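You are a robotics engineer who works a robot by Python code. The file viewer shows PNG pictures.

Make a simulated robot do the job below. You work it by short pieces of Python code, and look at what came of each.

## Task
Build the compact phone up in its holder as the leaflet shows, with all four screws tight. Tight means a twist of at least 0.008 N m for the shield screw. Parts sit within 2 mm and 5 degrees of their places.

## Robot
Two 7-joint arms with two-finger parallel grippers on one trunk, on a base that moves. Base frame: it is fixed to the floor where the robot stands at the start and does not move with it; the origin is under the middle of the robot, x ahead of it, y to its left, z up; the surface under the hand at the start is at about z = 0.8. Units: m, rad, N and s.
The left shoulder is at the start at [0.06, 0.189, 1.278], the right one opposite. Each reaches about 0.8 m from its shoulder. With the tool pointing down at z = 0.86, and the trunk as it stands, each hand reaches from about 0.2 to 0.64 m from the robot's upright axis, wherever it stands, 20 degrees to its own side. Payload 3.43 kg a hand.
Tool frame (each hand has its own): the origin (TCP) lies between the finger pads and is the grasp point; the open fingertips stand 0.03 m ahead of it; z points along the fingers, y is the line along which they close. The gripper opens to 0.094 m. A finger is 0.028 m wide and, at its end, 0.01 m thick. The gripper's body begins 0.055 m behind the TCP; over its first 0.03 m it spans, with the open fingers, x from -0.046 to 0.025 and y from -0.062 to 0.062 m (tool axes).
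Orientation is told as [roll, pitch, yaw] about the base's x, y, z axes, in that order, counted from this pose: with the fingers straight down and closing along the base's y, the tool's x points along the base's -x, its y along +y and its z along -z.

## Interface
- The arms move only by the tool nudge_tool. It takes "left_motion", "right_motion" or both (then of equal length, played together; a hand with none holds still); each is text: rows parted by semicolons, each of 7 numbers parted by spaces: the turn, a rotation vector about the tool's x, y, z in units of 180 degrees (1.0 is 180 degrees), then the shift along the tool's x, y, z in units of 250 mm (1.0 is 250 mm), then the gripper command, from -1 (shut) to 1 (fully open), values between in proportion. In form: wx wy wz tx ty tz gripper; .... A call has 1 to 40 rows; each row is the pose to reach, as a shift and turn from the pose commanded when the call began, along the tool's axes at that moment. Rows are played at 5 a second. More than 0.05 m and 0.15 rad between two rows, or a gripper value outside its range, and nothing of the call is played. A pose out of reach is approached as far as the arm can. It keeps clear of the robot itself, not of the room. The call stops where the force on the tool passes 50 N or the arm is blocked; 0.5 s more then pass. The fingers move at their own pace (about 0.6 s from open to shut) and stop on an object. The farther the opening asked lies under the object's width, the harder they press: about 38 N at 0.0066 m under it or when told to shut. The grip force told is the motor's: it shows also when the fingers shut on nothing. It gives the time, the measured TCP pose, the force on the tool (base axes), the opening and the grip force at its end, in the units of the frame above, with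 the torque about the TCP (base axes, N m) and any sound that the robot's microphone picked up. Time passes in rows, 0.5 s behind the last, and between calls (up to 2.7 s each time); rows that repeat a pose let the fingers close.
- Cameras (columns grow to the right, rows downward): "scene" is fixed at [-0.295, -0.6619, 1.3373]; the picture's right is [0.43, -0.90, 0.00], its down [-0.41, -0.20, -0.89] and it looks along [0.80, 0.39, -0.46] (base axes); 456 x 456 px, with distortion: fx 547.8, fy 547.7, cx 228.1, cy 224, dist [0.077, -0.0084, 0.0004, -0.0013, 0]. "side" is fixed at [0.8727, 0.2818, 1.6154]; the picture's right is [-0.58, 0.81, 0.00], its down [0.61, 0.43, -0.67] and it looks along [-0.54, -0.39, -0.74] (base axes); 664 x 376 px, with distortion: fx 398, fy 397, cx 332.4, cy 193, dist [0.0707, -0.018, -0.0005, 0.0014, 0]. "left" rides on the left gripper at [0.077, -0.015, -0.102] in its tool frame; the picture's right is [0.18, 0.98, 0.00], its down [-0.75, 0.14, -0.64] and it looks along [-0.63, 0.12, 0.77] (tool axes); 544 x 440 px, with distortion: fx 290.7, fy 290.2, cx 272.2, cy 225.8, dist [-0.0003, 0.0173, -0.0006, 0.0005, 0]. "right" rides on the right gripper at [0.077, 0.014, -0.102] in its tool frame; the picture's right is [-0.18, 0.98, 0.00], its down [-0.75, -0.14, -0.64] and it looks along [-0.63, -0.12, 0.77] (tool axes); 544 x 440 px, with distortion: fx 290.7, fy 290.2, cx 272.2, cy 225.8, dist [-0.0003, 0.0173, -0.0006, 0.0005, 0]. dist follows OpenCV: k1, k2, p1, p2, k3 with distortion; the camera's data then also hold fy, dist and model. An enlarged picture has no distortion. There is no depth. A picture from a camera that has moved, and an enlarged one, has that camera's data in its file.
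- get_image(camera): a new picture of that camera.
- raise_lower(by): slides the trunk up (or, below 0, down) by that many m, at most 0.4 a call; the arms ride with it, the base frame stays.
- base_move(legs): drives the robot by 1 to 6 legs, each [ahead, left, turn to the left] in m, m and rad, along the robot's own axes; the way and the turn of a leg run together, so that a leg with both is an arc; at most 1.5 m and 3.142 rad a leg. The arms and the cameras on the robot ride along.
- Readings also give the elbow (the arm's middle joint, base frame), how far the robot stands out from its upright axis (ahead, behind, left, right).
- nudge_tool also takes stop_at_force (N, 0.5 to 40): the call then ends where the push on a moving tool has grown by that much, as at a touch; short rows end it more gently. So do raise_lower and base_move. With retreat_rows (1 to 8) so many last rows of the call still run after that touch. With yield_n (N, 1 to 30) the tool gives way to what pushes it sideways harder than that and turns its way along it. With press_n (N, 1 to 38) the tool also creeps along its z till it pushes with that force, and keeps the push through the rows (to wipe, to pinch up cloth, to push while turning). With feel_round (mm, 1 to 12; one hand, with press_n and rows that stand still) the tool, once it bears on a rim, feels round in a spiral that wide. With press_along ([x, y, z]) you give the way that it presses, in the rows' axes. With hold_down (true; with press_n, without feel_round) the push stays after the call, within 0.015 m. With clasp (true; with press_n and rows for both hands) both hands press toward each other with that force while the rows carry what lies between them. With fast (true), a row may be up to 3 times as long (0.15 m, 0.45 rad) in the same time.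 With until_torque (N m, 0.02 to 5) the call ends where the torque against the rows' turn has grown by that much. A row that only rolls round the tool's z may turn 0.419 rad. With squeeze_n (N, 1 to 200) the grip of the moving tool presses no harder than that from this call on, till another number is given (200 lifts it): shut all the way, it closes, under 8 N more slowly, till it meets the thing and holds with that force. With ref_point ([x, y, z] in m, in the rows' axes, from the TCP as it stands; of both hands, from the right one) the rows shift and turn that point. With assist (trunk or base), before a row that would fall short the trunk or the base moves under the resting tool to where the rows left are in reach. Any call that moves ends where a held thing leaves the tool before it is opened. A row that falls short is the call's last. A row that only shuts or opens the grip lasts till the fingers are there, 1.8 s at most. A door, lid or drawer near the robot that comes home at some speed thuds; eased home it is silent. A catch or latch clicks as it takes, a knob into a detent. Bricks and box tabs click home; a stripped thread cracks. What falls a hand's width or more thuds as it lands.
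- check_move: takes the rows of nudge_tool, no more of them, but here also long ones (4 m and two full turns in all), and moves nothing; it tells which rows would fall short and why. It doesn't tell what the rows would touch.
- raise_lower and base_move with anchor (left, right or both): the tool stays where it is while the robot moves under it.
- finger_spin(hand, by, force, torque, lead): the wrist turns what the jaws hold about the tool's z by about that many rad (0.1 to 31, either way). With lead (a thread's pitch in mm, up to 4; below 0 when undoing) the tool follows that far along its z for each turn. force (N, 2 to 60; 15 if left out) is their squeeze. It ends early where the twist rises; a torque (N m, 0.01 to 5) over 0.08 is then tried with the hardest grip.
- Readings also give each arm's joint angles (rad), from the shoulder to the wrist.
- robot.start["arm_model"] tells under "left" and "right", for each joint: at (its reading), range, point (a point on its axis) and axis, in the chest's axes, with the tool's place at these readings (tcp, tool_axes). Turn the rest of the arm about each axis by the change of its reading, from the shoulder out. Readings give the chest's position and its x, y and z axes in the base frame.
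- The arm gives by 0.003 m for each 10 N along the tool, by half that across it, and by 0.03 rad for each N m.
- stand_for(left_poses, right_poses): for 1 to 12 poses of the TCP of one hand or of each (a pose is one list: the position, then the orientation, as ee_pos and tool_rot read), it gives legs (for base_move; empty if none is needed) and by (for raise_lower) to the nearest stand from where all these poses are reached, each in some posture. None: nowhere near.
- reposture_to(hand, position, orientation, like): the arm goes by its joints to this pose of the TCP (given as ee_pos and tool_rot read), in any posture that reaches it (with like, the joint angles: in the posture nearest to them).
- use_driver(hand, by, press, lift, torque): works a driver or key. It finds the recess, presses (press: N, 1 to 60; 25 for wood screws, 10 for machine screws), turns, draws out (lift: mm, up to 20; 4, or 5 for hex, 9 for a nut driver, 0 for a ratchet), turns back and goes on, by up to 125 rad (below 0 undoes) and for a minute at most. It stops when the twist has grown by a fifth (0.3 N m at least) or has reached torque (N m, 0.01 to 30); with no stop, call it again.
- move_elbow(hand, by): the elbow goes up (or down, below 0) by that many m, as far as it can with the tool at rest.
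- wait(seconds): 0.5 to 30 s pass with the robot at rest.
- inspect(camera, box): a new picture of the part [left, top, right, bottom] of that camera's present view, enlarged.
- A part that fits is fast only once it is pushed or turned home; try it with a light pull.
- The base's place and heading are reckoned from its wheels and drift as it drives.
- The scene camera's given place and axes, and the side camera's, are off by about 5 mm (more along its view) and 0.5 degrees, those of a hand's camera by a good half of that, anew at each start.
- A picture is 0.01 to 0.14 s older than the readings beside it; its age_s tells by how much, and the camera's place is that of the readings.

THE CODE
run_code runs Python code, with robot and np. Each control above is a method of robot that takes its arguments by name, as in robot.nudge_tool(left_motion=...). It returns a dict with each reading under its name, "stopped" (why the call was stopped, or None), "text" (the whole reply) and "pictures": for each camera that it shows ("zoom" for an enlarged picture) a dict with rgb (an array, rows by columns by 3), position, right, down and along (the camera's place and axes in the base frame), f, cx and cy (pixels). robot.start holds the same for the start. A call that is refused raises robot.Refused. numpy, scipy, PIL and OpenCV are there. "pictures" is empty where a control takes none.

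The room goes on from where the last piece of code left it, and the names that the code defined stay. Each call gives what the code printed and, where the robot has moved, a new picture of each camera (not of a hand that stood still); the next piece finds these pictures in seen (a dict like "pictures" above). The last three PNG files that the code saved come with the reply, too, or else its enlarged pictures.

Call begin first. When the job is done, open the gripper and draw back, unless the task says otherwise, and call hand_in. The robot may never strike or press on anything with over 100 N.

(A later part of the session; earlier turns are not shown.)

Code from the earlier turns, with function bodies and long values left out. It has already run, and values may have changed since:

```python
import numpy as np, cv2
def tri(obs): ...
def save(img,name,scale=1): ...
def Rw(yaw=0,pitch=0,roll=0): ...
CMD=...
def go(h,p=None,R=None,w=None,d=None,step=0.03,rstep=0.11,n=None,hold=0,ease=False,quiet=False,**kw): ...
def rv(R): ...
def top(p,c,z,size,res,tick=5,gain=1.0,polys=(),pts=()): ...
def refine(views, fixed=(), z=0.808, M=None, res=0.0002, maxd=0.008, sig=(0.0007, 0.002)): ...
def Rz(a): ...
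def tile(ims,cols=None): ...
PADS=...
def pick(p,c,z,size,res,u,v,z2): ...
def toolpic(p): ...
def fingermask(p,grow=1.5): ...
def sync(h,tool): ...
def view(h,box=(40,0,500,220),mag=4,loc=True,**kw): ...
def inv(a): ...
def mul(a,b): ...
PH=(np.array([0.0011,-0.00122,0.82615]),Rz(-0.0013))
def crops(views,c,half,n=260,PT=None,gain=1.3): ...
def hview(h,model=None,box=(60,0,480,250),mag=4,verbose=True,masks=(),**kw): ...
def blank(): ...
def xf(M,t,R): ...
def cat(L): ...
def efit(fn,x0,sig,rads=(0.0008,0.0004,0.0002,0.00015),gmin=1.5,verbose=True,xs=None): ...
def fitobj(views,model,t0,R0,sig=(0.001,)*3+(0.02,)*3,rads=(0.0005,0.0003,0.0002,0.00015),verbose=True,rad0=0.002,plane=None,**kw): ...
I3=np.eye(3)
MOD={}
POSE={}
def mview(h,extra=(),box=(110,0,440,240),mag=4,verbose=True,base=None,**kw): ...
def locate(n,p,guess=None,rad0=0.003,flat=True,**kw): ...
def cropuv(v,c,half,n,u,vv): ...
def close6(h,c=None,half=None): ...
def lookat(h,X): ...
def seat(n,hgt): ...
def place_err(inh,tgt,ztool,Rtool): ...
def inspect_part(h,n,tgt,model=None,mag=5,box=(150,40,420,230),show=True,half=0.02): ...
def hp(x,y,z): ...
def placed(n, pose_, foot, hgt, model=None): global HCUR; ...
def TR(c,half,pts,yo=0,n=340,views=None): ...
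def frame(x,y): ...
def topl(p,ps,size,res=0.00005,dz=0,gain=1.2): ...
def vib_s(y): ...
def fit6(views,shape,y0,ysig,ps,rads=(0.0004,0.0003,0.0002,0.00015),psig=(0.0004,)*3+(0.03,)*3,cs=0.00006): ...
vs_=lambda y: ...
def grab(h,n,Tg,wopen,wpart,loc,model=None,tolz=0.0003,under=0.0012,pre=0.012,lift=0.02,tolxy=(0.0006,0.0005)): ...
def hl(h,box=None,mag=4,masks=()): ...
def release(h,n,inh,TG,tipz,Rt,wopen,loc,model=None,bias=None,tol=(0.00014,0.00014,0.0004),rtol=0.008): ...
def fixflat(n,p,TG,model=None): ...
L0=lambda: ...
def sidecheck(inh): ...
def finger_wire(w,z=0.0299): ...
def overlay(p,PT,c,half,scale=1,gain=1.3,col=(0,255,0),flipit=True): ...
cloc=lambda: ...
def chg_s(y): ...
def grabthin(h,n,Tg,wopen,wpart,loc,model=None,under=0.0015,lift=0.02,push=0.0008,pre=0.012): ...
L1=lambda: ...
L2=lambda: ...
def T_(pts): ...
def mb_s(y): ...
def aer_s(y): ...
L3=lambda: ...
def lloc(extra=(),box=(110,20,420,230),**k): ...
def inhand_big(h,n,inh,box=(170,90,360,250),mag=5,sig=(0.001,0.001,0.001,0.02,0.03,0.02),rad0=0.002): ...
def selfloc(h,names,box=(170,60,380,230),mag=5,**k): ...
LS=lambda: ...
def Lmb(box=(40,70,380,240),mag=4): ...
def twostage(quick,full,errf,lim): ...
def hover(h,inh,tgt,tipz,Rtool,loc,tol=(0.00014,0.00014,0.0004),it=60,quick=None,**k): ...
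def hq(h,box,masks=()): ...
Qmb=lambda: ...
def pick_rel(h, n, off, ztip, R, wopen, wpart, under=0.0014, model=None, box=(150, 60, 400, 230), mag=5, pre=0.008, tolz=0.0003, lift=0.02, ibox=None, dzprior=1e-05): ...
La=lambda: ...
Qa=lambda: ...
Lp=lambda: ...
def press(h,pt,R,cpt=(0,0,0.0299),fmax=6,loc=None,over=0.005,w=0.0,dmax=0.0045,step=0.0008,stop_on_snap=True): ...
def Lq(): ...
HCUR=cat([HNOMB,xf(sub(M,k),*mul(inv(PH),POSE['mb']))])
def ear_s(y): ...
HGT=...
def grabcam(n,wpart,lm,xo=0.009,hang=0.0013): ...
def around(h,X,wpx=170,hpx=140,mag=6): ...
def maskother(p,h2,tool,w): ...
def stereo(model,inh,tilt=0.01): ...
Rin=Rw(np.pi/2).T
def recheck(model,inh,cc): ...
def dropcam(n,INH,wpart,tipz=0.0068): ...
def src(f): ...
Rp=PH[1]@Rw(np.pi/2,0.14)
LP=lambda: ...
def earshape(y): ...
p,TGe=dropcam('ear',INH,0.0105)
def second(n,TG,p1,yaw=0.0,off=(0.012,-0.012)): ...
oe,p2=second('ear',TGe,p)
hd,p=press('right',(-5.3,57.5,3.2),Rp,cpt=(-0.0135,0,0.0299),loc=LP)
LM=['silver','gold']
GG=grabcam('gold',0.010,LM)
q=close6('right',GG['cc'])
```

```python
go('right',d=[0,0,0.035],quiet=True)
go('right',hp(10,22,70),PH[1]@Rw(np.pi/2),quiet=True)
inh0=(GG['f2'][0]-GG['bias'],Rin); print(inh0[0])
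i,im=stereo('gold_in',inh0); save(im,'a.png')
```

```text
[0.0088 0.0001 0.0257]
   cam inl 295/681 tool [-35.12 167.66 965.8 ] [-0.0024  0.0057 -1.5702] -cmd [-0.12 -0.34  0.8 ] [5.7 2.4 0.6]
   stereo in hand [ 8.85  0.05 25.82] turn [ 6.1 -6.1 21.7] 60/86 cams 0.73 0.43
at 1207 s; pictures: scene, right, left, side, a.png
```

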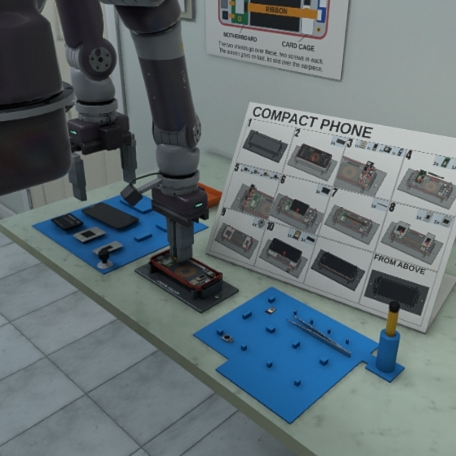

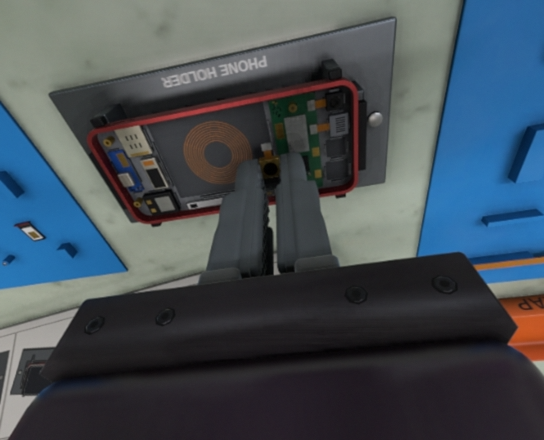

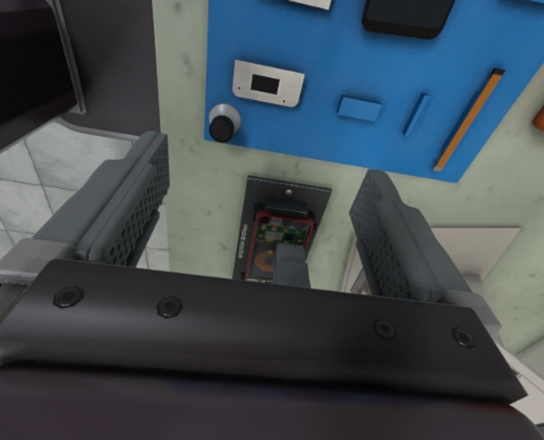

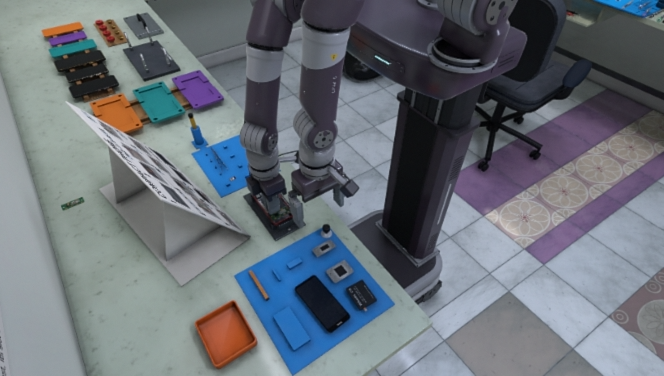

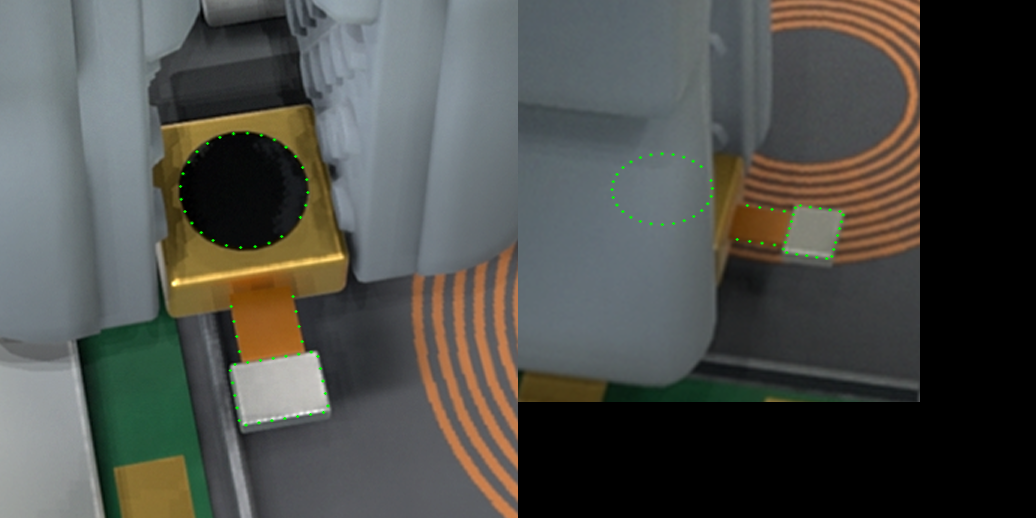

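```python
INH=(np.array([0.00883,0.00012,0.02580]),Rin)
p,TGg=dropcam('gold',INH,0.010)
```

```text
servo True n=3 [[0.93, 0.36, 0.02], ['again', 0.19, 0.42, 0.03]] turn [-0.8  5.2  2.2] fit 0.69 21s
   slip [-0.01 -0.01 -0.  ]
   servo True n=2 [[-0.14, 0.01, 0.22], ['again', -0.14, 0.02, 0.2]] turn [-0.8  5.5  2.3] fit 0.69 16s
   slip [-0.01 -0.02 -0.  ]
R t=1220 cmd [  5.3   63.55 862.85] [0.    0.    1.569] rd-cmd [-0.7  0.5 -0.6] F [ 0.  -0.   0.1] w=13.6 gf=0.1  
gold off seat [-0.22 -0.07  0.38] turn [-4.4 -5.1 -8.5] fit 42/56 cam 0.62
at 1222 s; pictures: scene, right, left, side, a.png
```

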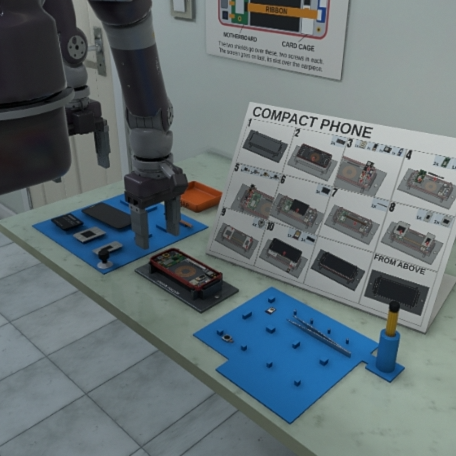

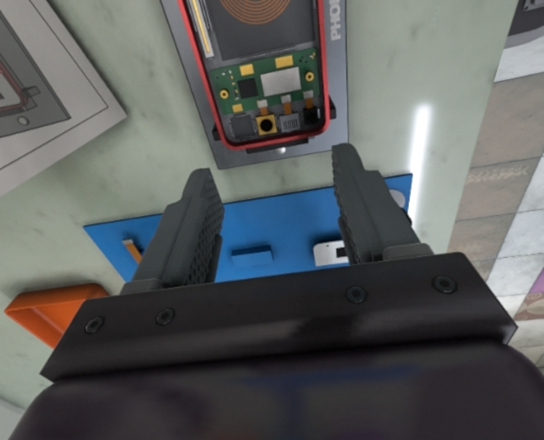

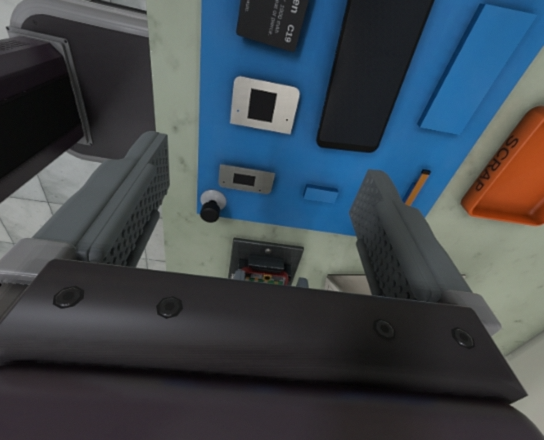

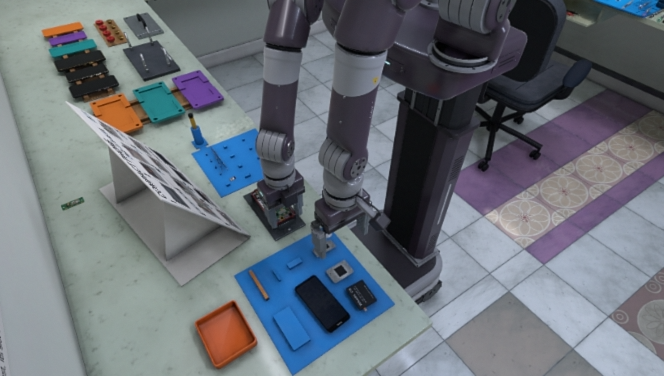

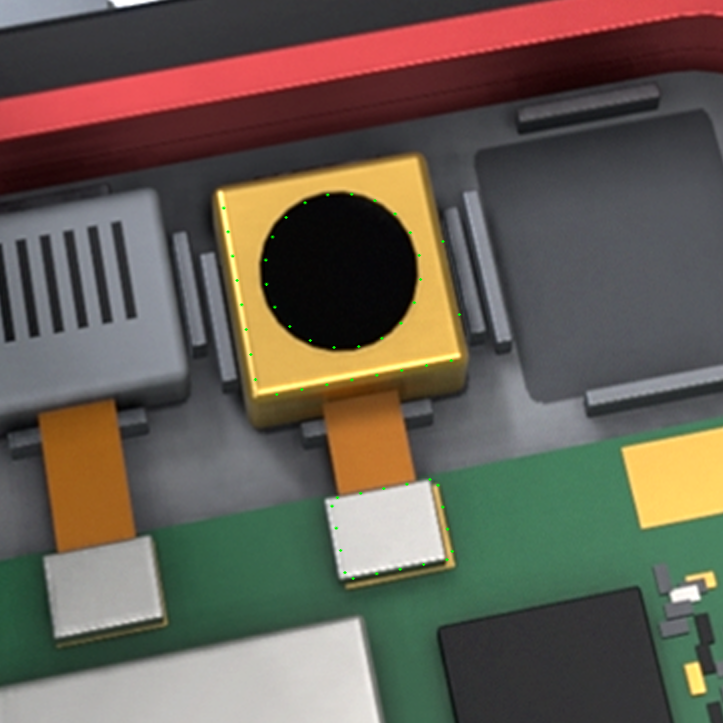

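```python
placed('gold',mul(TGg,(np.array([-0.00015,0,0]),I3)),PADS['gold'],HGT['gold'],MOD['gold'])
hd,p=press('right',(4.5,56.0,4.4),Rp,cpt=(-0.0135,0,0.0299),loc=LP)
go('right',d=[0,0,0.03],quiet=True)
go('right',[-0.03,-0.08,0.90],Rw(np.pi/2),quiet=True,w=0.06)
c=POSE['silver']
go('right',c[0]+[0,0.009,0.05],c[1]@Rw(np.pi/2),quiet=True,hold=4)
p=mview('right',['silver'],box=(100,20,440,240),mag=5); sync('right',p['tool'])
o=locate('silver',p)
save(overlay(p,xf(MOD['silver'],*o),c[0]+[0,0.003,0],0.025,2,gain=1.5),'a.png')
```

```text
R t=1231 cmd [  5.66  45.58 861.44] [0.    0.14  1.569] rd-cmd [-1.7  0.  -0.1] F [ 0.2 -0.3  1.9] w=0.0 gf=14.6  | heard: snap
   pressed [-0.1, -0.0, 1.9, 2.7] contact at [ 3.75 55.69  3.91] fit 0.84 heard ['heard: snap']
   cam inl 121/149 tool [ -62.32 -159.97  857.89] [0.0056 0.0002 1.6255] -cmd [-1.12 -1.01  0.79] [-0.5  5.6  3.7]
   obj inl 54/64 [ -61.17 -167.94  807.12] rpy [ 0.   -0.    0.05] sd [0.01 0.01 0.03 0.2  0.2  1.25]
at 1237 s; pictures: scene, right, side, a.png
```

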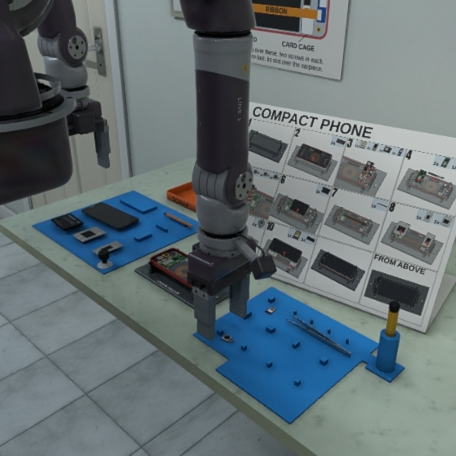

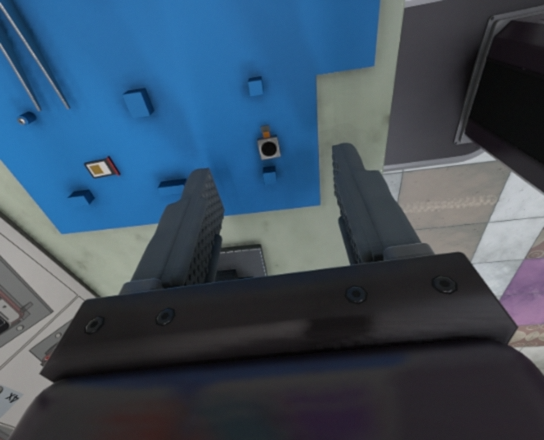

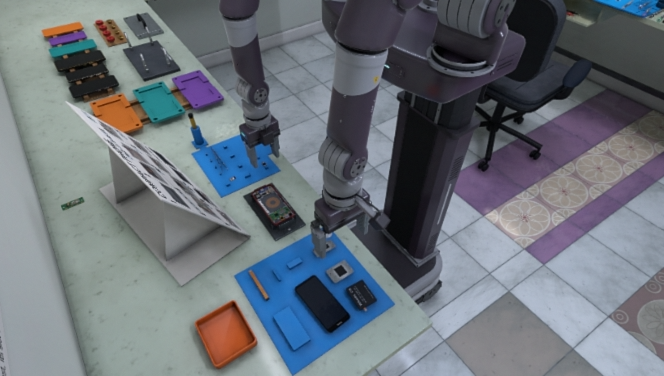

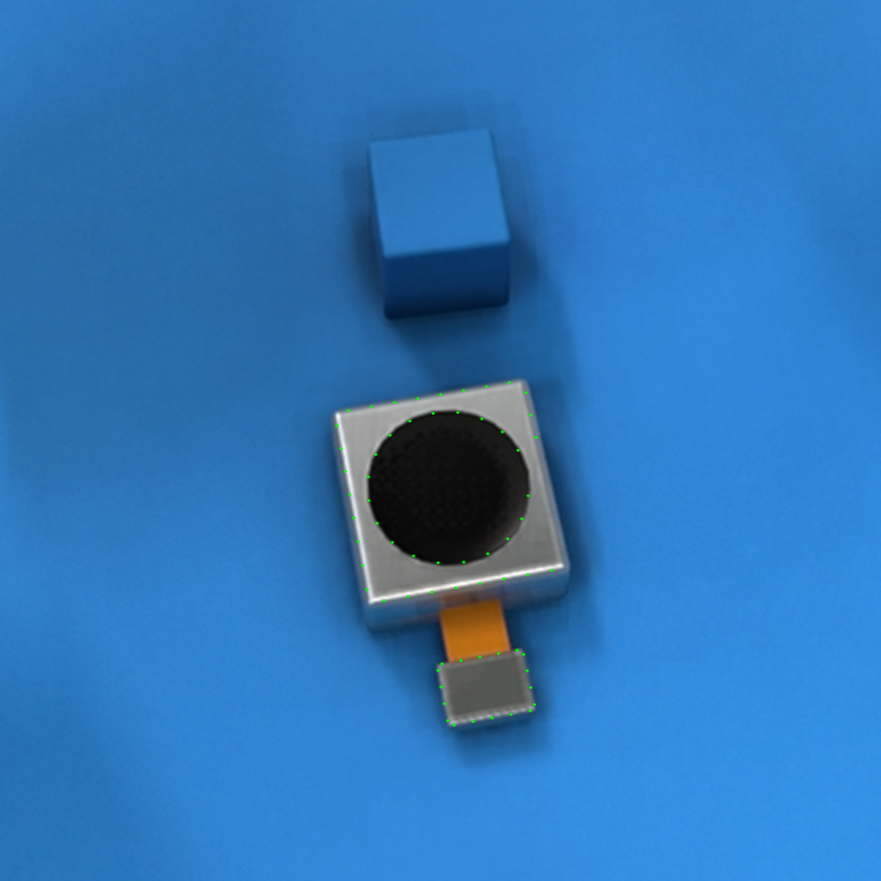

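```python
LM=['silver']
GS=grabcam('silver',0.0115,LM,xo=-0.0028,hang=0.0009)
q=close6('right',GS['cc']); save(overlay(toolpic(q),xf(MOD['silver_in'],*GS['f2']),GS['cc'],0.016,2,gain=1.6),'a.png')
```

```text
seen [0.09 0.06 0.01] 48/60
   servo True n=3 [[-0.28, -0.7, -0.15], ['again', 0.03, 0.29, -0.15]] turn [-3.7  5.5  4.8] fit 0.64 32s
   before [-2.55 -0.19 26.58]   in hand [-2.2  -0.11 25.92] turn [0.9 0.3 0.2] z spread [25.92 25.92 25.92] 49/60
   bearing F=2.3 w=11.2 gf=3.9 [-2.95  0.18 26.18] 31/54   in hand [-2.29  0.33 24.87] turn [ 0.3  8.4 -2. ] z spread [24.86 24.85 24.9 ] 42/54
   lifted   in hand [-2.35  0.32 24.97] turn [ 0.3  6.9 -0.3] z spread [24.94 24.97 24.98] 29/54
at 1252 s; pictures: scene, right, side, a.png
```

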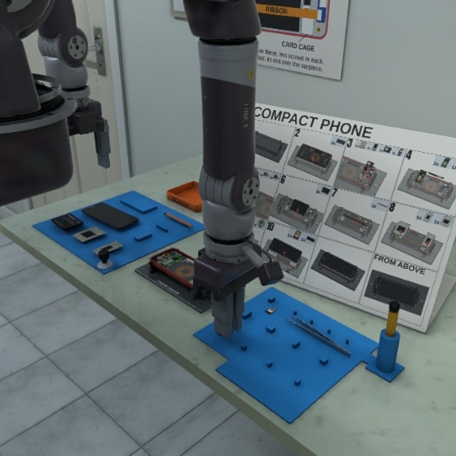

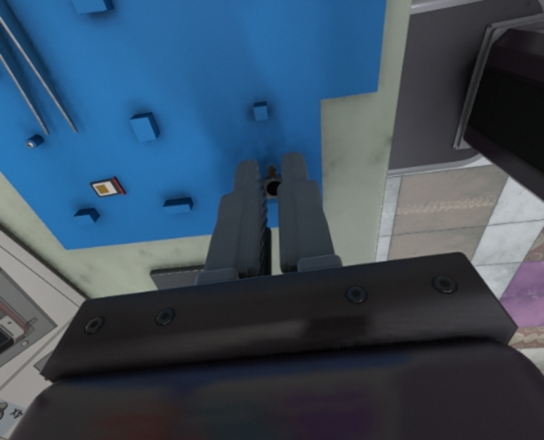

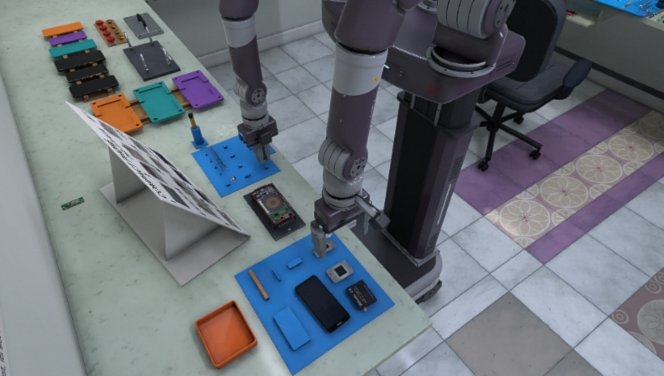

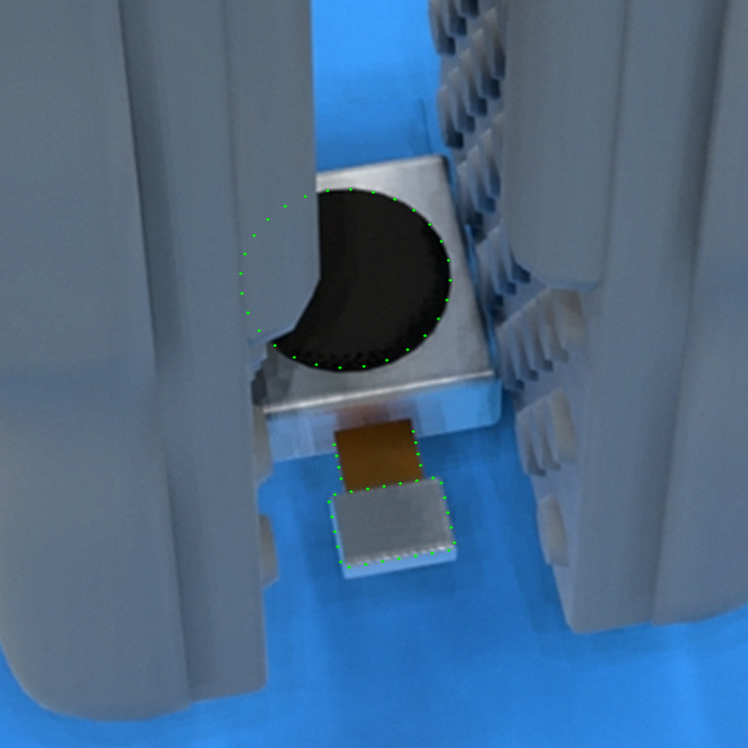

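```python
go('right',d=[0,0,0.04],quiet=True)
go('right',hp(15,40,60),PH[1]@Rw(np.pi/2),quiet=True,hold=3)
INH=(np.array([-0.0028,0.0002,0.0258]),Rin)
r_=recheck('silver_in',INH,INH[0]+[0.004,0,0]); print(np.round(r_[0]*1000,2),efit.inl,efit.n)
assert np.abs(r_[0]-INH[0]).max()<0.0002
p,TGs=dropcam('silver',INH,0.0115)
```

```text
[-2.8   0.21 25.8 ] 32 54
   servo True n=2 [[0.15, -0.46, 0.12], ['again', 0.17, -0.45, 0.13]] turn [-0.   3.6  5.7] fit 0.69 14s
   slip [-0.   -0.01 -0.  ]
   servo True n=5 [[0.41, -0.29, 0.41], ['again', 0.13, 0.08, -0.28]] turn [-3.2 -5.4 -3.2] fit 0.69 34s
   slip [-0.   -0.02 -0.  ]
R t=1269 cmd [ 18.59  51.91 862.85] [0.    0.    1.569] rd-cmd [-1.1  0.5 -0.7] F [-0.1  0.1  0.1] w=15.3 gf=0.2  
silver off seat [ 0.21  0.33 -0.21] turn [22.1 17.7 17.6] fit 54/64 cam 0.62
at 1271 s; pictures: scene, right, side, a.png
```

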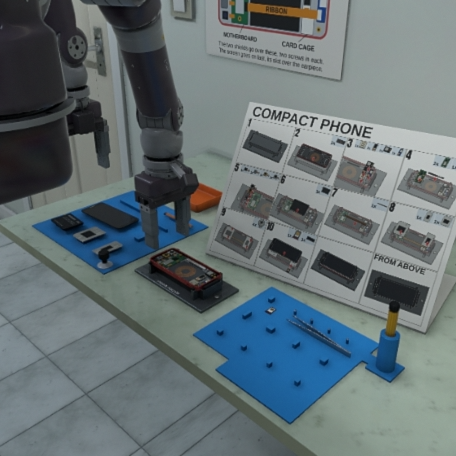

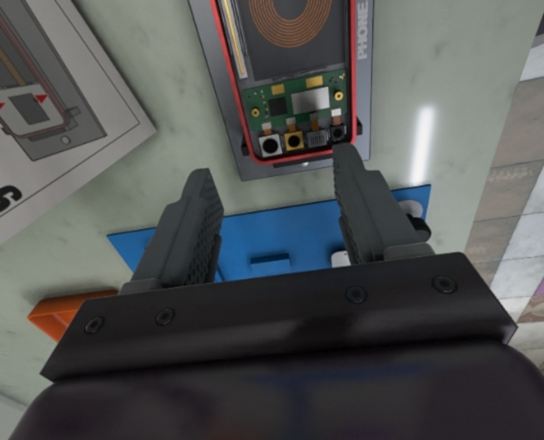

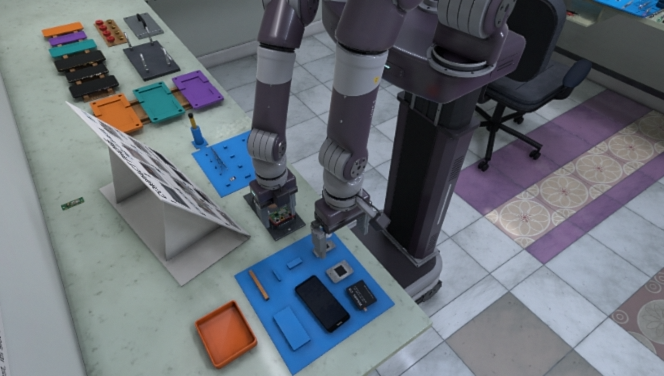

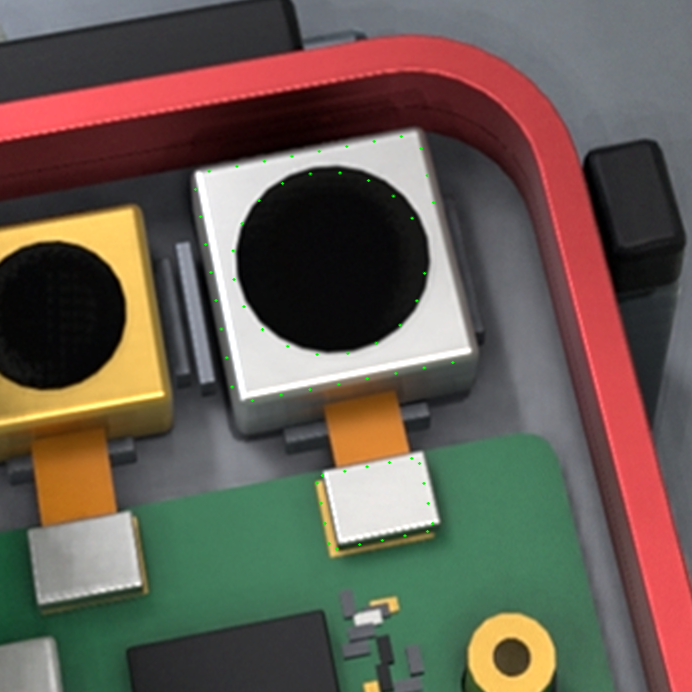

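```python
hd,p=press('right',(16.8,55.5,4.4),Rp,cpt=(-0.0135,0,0.0299),loc=LP)
go('right',d=[0,0,0.012],quiet=True)
go('right',hp(0,75,58),Rw(np.pi/2),w=0.094,hold=4,quiet=True)
placed('silver',TGs,PADS['silver'],HGT['silver'],None)
p=hview('right',HCUR,box=(150,0,400,200),mag=6); sync('right',p['tool']); p['mask']=fingermask(p)
for n in ['front','ear','gold','silver']:
    TG=seat(n,HGT[n]); o=locate(n,p,TG,rad0=0.001,verbose=False); rel=mul(inv(TG),o); print(n,np.round(rel[0]*1000,2),np.round(rv(rel[1])*1000,1),efit.inl,efit.n); POSE[n]=o
save(topl(p,(hp(0,42,2),PH[1]),(0.066,0.056),0.00006,gain=1.4),'a.png')
```

```text
R t=1280 cmd [ 17.96  45.06 861.44] [0.    0.14  1.569] rd-cmd [-1.2  0.3  1.2] F [0.1 0.2 1.5] w=0.0 gf=18.8  | heard: snap
   pressed [-0.1, 0.1, 1.5, 3.0] contact at [16.44 55.61  4.05] fit 0.70 heard ['heard: snap']
   cam inl 548/858 tool [  1.46  73.5  884.87] [ 0.0042 -0.0025  1.5734] -cmd [ 0.27 -0.28  0.72] [2.5 4.2 2.6]
front [ 0.04 -0.04 -0.  ] [-0.  -0.  -4.4] 54 68
ear [-0.22  0.08  0.01] [0. 0. 3.] 91 102
gold [-0.04 -0.02  0.  ] [ 0.  -0.  -7.7] 44 56
silver [-0.02  0.05  0.01] [ 0.   0.  12.6] 52 64
at 1284 s; pictures: scene, right, side, a.png
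```

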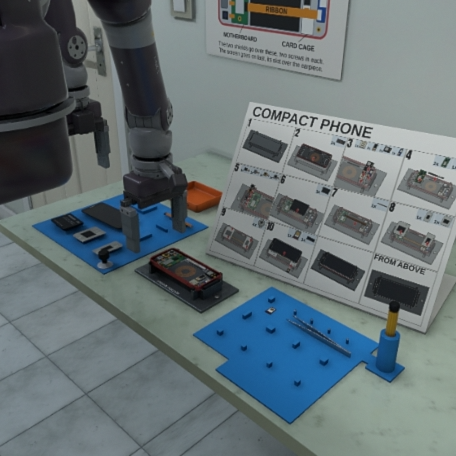

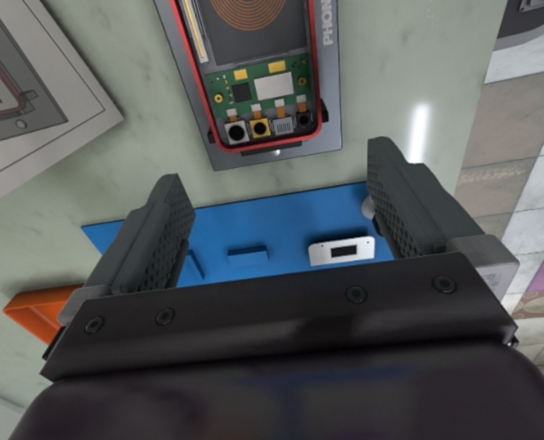

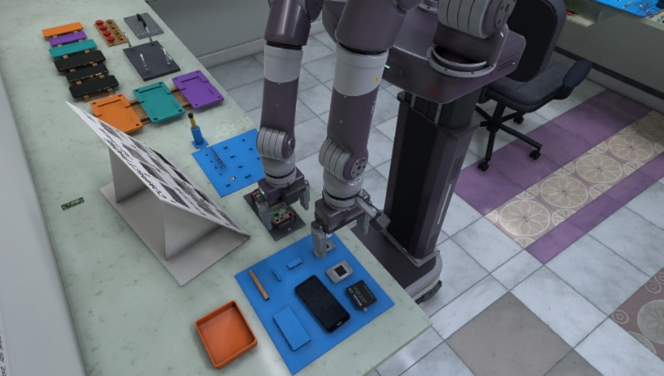

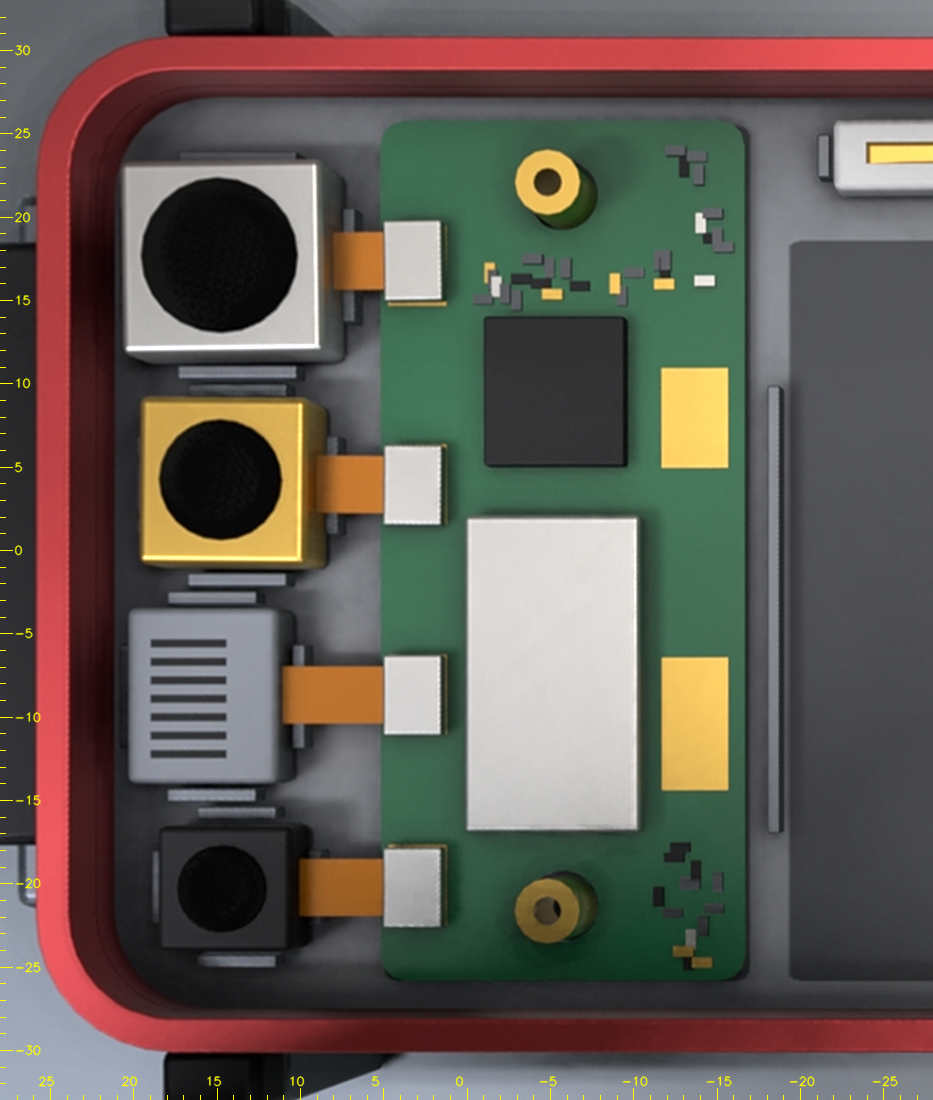

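```python
for n in ['gold','silver']: pass
HCUR=cat([HCUR,xf(MOD['silver'],*mul(inv(PH),POSE['silver']))])
go('right',d=[0,0,0.04],quiet=True)
go('right',[-0.04,-0.2,0.97],Rw(np.pi/2),quiet=True)
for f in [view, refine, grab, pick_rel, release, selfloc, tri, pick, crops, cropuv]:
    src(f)
blank()
```

```text
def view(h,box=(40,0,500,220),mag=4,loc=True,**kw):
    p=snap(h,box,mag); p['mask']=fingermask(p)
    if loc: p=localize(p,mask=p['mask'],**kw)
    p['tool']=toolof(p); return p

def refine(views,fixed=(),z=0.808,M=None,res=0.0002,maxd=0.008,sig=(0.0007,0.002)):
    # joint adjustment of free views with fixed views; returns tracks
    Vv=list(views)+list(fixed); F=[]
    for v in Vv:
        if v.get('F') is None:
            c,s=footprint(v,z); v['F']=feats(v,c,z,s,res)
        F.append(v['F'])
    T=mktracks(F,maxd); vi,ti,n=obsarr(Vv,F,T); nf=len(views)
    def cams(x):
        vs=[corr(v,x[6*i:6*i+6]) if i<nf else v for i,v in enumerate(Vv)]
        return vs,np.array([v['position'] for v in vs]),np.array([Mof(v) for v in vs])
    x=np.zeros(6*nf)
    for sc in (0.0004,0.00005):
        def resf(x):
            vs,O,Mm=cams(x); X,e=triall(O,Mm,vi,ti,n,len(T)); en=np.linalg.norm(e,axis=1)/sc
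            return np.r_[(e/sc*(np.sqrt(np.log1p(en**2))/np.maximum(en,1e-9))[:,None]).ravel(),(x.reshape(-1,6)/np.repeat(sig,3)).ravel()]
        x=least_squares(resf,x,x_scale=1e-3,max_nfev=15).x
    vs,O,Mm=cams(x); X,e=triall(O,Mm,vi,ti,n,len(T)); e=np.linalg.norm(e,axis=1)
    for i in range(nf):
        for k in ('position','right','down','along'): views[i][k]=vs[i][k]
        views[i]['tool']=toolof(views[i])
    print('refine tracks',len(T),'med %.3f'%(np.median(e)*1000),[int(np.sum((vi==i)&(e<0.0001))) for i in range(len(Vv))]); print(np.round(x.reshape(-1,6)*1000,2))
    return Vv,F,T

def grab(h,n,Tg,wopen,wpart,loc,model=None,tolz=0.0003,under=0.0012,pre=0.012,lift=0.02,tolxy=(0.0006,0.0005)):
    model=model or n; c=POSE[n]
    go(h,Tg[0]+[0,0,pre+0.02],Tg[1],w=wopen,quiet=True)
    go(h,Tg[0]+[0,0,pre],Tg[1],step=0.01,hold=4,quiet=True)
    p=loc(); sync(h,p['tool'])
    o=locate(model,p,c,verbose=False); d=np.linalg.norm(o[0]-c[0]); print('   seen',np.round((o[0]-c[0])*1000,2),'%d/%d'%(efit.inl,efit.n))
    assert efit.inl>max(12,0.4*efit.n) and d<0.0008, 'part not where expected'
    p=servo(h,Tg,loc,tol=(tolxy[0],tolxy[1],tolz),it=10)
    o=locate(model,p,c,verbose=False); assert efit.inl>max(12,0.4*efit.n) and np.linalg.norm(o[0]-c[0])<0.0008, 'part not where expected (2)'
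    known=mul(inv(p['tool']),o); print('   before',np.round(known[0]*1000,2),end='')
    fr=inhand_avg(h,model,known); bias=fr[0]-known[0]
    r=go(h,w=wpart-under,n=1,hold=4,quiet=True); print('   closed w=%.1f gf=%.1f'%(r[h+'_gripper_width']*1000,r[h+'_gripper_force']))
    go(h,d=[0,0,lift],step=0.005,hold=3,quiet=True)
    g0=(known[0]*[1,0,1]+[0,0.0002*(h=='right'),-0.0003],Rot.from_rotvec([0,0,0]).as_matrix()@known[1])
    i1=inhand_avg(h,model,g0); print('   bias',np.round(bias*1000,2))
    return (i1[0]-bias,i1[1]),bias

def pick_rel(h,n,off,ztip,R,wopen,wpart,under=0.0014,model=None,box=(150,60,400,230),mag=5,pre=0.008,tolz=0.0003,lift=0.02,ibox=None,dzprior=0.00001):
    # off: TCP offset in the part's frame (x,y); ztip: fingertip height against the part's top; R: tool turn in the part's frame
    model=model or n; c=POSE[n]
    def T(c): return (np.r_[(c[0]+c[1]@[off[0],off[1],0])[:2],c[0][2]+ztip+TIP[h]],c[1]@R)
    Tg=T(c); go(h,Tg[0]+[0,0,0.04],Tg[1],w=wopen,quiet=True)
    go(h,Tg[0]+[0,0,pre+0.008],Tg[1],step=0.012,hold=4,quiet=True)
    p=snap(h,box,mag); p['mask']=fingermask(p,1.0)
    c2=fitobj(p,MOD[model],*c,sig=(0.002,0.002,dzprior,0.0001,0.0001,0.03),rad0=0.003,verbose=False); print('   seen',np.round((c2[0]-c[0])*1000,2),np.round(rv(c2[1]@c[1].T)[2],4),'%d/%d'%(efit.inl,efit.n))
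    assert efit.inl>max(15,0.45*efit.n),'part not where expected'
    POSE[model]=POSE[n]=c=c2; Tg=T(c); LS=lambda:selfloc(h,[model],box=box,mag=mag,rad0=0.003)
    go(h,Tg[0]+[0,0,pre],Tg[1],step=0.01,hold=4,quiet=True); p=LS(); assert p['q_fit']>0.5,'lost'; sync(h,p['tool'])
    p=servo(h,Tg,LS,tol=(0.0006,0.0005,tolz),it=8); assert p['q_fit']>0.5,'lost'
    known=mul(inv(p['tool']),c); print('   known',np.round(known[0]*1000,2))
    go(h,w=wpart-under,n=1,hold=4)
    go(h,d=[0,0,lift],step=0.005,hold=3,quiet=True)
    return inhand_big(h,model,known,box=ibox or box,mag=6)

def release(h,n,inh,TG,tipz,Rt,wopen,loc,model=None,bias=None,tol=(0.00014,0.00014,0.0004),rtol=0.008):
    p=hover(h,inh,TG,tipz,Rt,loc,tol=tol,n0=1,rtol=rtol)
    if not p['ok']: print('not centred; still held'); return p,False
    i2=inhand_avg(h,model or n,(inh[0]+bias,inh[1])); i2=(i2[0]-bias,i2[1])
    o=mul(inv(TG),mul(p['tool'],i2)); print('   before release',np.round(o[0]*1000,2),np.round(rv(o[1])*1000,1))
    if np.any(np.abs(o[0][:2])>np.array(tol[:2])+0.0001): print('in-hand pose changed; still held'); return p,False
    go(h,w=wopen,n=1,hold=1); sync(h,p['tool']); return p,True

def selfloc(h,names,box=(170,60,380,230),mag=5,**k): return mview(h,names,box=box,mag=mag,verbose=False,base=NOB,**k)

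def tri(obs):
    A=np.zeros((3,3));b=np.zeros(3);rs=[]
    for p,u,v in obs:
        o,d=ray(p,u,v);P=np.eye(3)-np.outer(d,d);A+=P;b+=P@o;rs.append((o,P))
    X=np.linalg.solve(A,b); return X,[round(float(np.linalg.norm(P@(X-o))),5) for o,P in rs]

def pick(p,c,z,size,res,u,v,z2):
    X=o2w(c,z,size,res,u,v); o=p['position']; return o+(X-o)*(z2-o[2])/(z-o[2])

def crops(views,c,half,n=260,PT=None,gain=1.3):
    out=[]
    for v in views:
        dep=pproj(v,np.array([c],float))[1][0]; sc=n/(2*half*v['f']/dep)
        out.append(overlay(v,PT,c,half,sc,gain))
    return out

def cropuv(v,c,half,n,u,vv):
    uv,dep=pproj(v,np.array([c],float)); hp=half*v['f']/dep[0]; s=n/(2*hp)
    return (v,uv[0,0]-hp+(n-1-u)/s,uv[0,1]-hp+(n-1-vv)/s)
at 1288 s; pictures: scene, right, side, z.png
```

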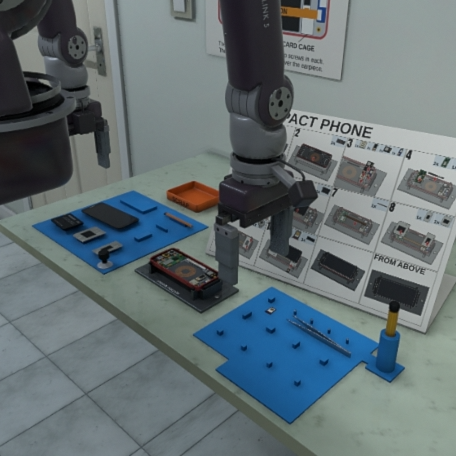

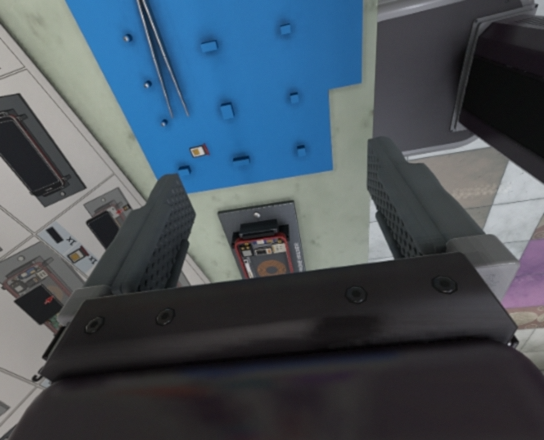

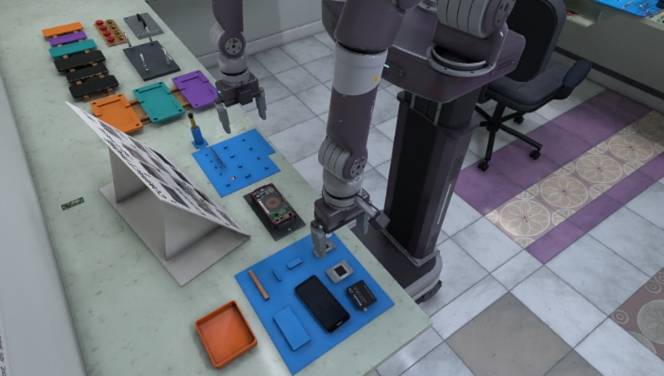

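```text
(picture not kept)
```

```python
BV=[]
cb=np.array([-0.035,0.300,0.815])
for yaw,off in [(-np.pi/2,[0,-0.005]),(0,[0.005,0]),(np.pi/2,[0,0.01])]:
    go('left',cb+[off[0],off[1],0.075],Rw(yaw),w=0.094,hold=4,quiet=True)
    p=view('left',box=(110,0,440,240),mag=5); BV.append(p); print(np.round((p['tool'][0]-CMD['left'][0])*1000,2))
save(tile([top(p,cb,0.815,(0.07,0.09),0.00014,gain=1.6) for p in BV]),'a.png')
```

```text
loc n=248 inl=241 med=0.037 tool [-34.65 293.38 888.77] [ 0.0072 -0.0004 -1.5719] -cmd [ 0.35 -1.62 -1.23] [-0.4 -7.2 -1.1]
[ 0.35 -1.62 -1.23]
   loc n=256 inl=249 med=0.024 tool [-30.25 299.13 888.7 ] [-0.0029 -0.0026 -0.0038] -cmd [-0.25 -0.87 -1.3 ] [-3.  -2.6 -3.8]
[-0.25 -0.87 -1.3 ]
   loc n=261 inl=258 med=0.023 tool [-34.81 309.5  889.33] [0.0004 0.0054 1.5698] -cmd [ 0.19 -0.5  -0.67] [-5.4  0.4 -1. ]
[ 0.19 -0.5  -0.67]
at 1297 s; pictures: scene, left, side, a.png
```

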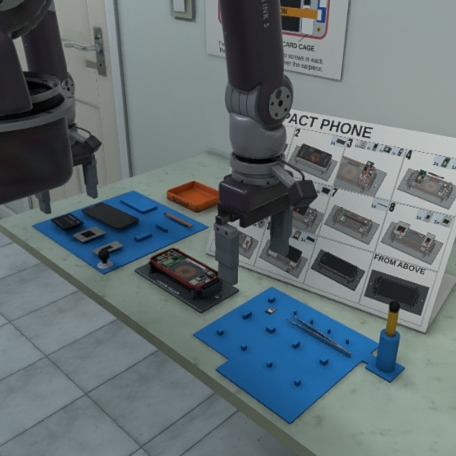

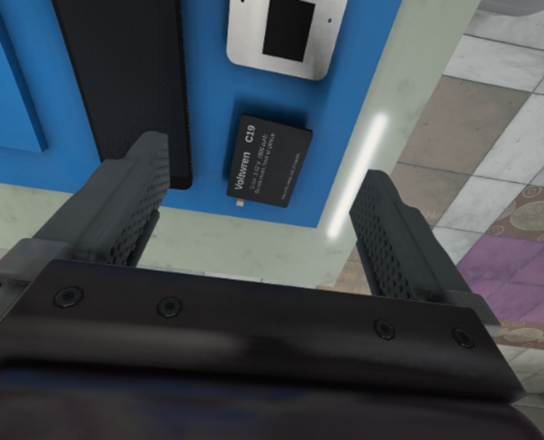

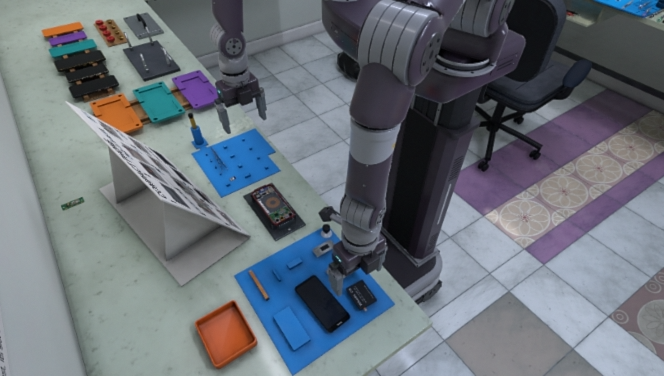

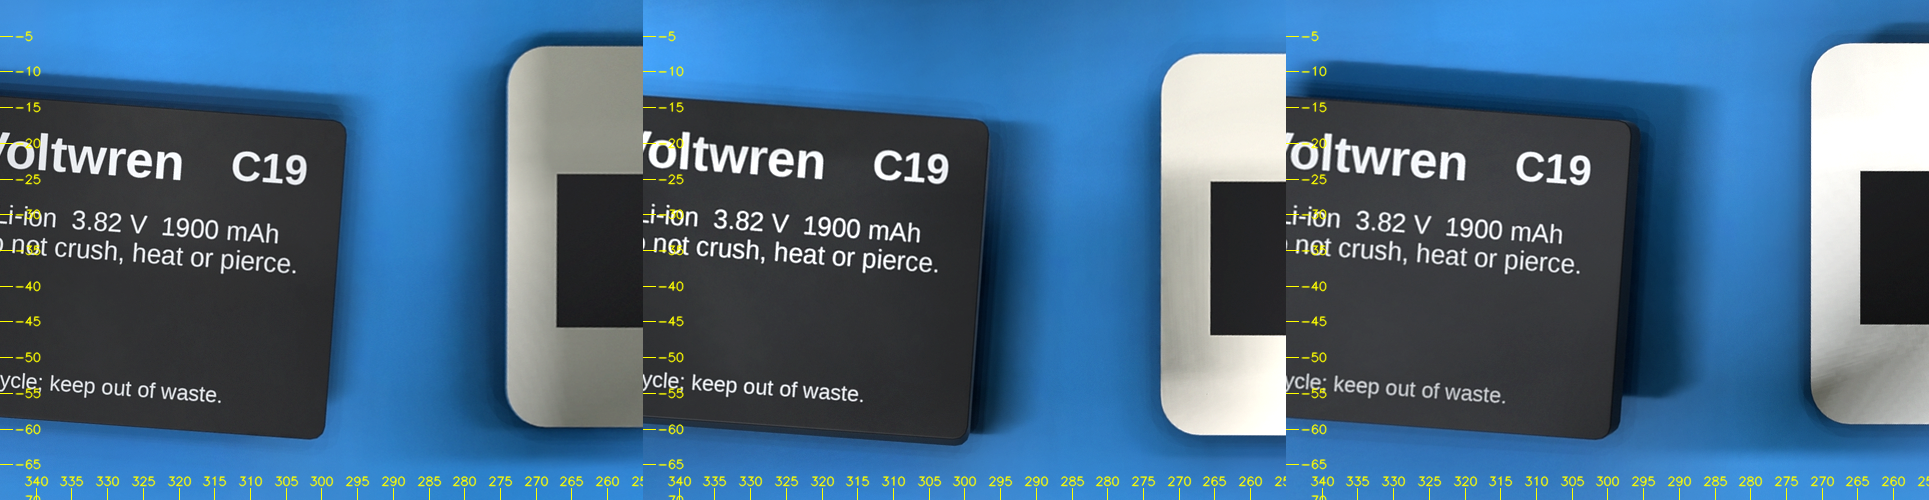

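```python
cb=np.array([-0.0365,0.328,0.815])
for yaw,off in [(np.pi/2,[0,0.01]),(0,[0.005,0]),(-np.pi/2,[0,-0.005])]:
    go('left',cb+[off[0],off[1],0.055],Rw(yaw-0.07),w=0.094,hold=4,quiet=True)
    p=view('left',box=(130,20,420,250),mag=5); BV.append(p)
refine(BV[3:],BV[:3],z=0.815)
save(tile([topl(p,(cb,Rz(-0.07)),(0.054,0.084),0.00013,gain=1.6) for p in BV[3:]]),'a.png')
```

```text
loc n=237 inl=229 med=0.027 tool [-36.4  336.79 868.92] [0.001  0.0037 1.5035] -cmd [ 0.1  -1.21 -1.08] [-3.7  1.2  2.7]
   loc n=236 inl=231 med=0.028 tool [-31.63 326.86 869.15] [-0.0015 -0.002  -0.0688] -cmd [-0.13 -1.14 -0.85] [-1.6 -1.9  1.2]
   loc n=241 inl=229 med=0.037 tool [-36.48 321.59 868.81] [ 0.0007 -0.0021 -1.6409] -cmd [ 0.02 -1.41 -1.19] [-2.2 -0.6 -0.1]
refine tracks 436 med 0.012 [260, 276, 279, 285, 284, 302]
[[ 0.1  -0.07  0.02 -0.39 -0.55 -0.25]
 [ 0.12  0.07  0.    0.44 -0.58 -0.49]
 [-0.08 -0.13 -0.07 -0.84  0.32  0.68]]
at 1306 s; pictures: scene, left, side, a.png
```

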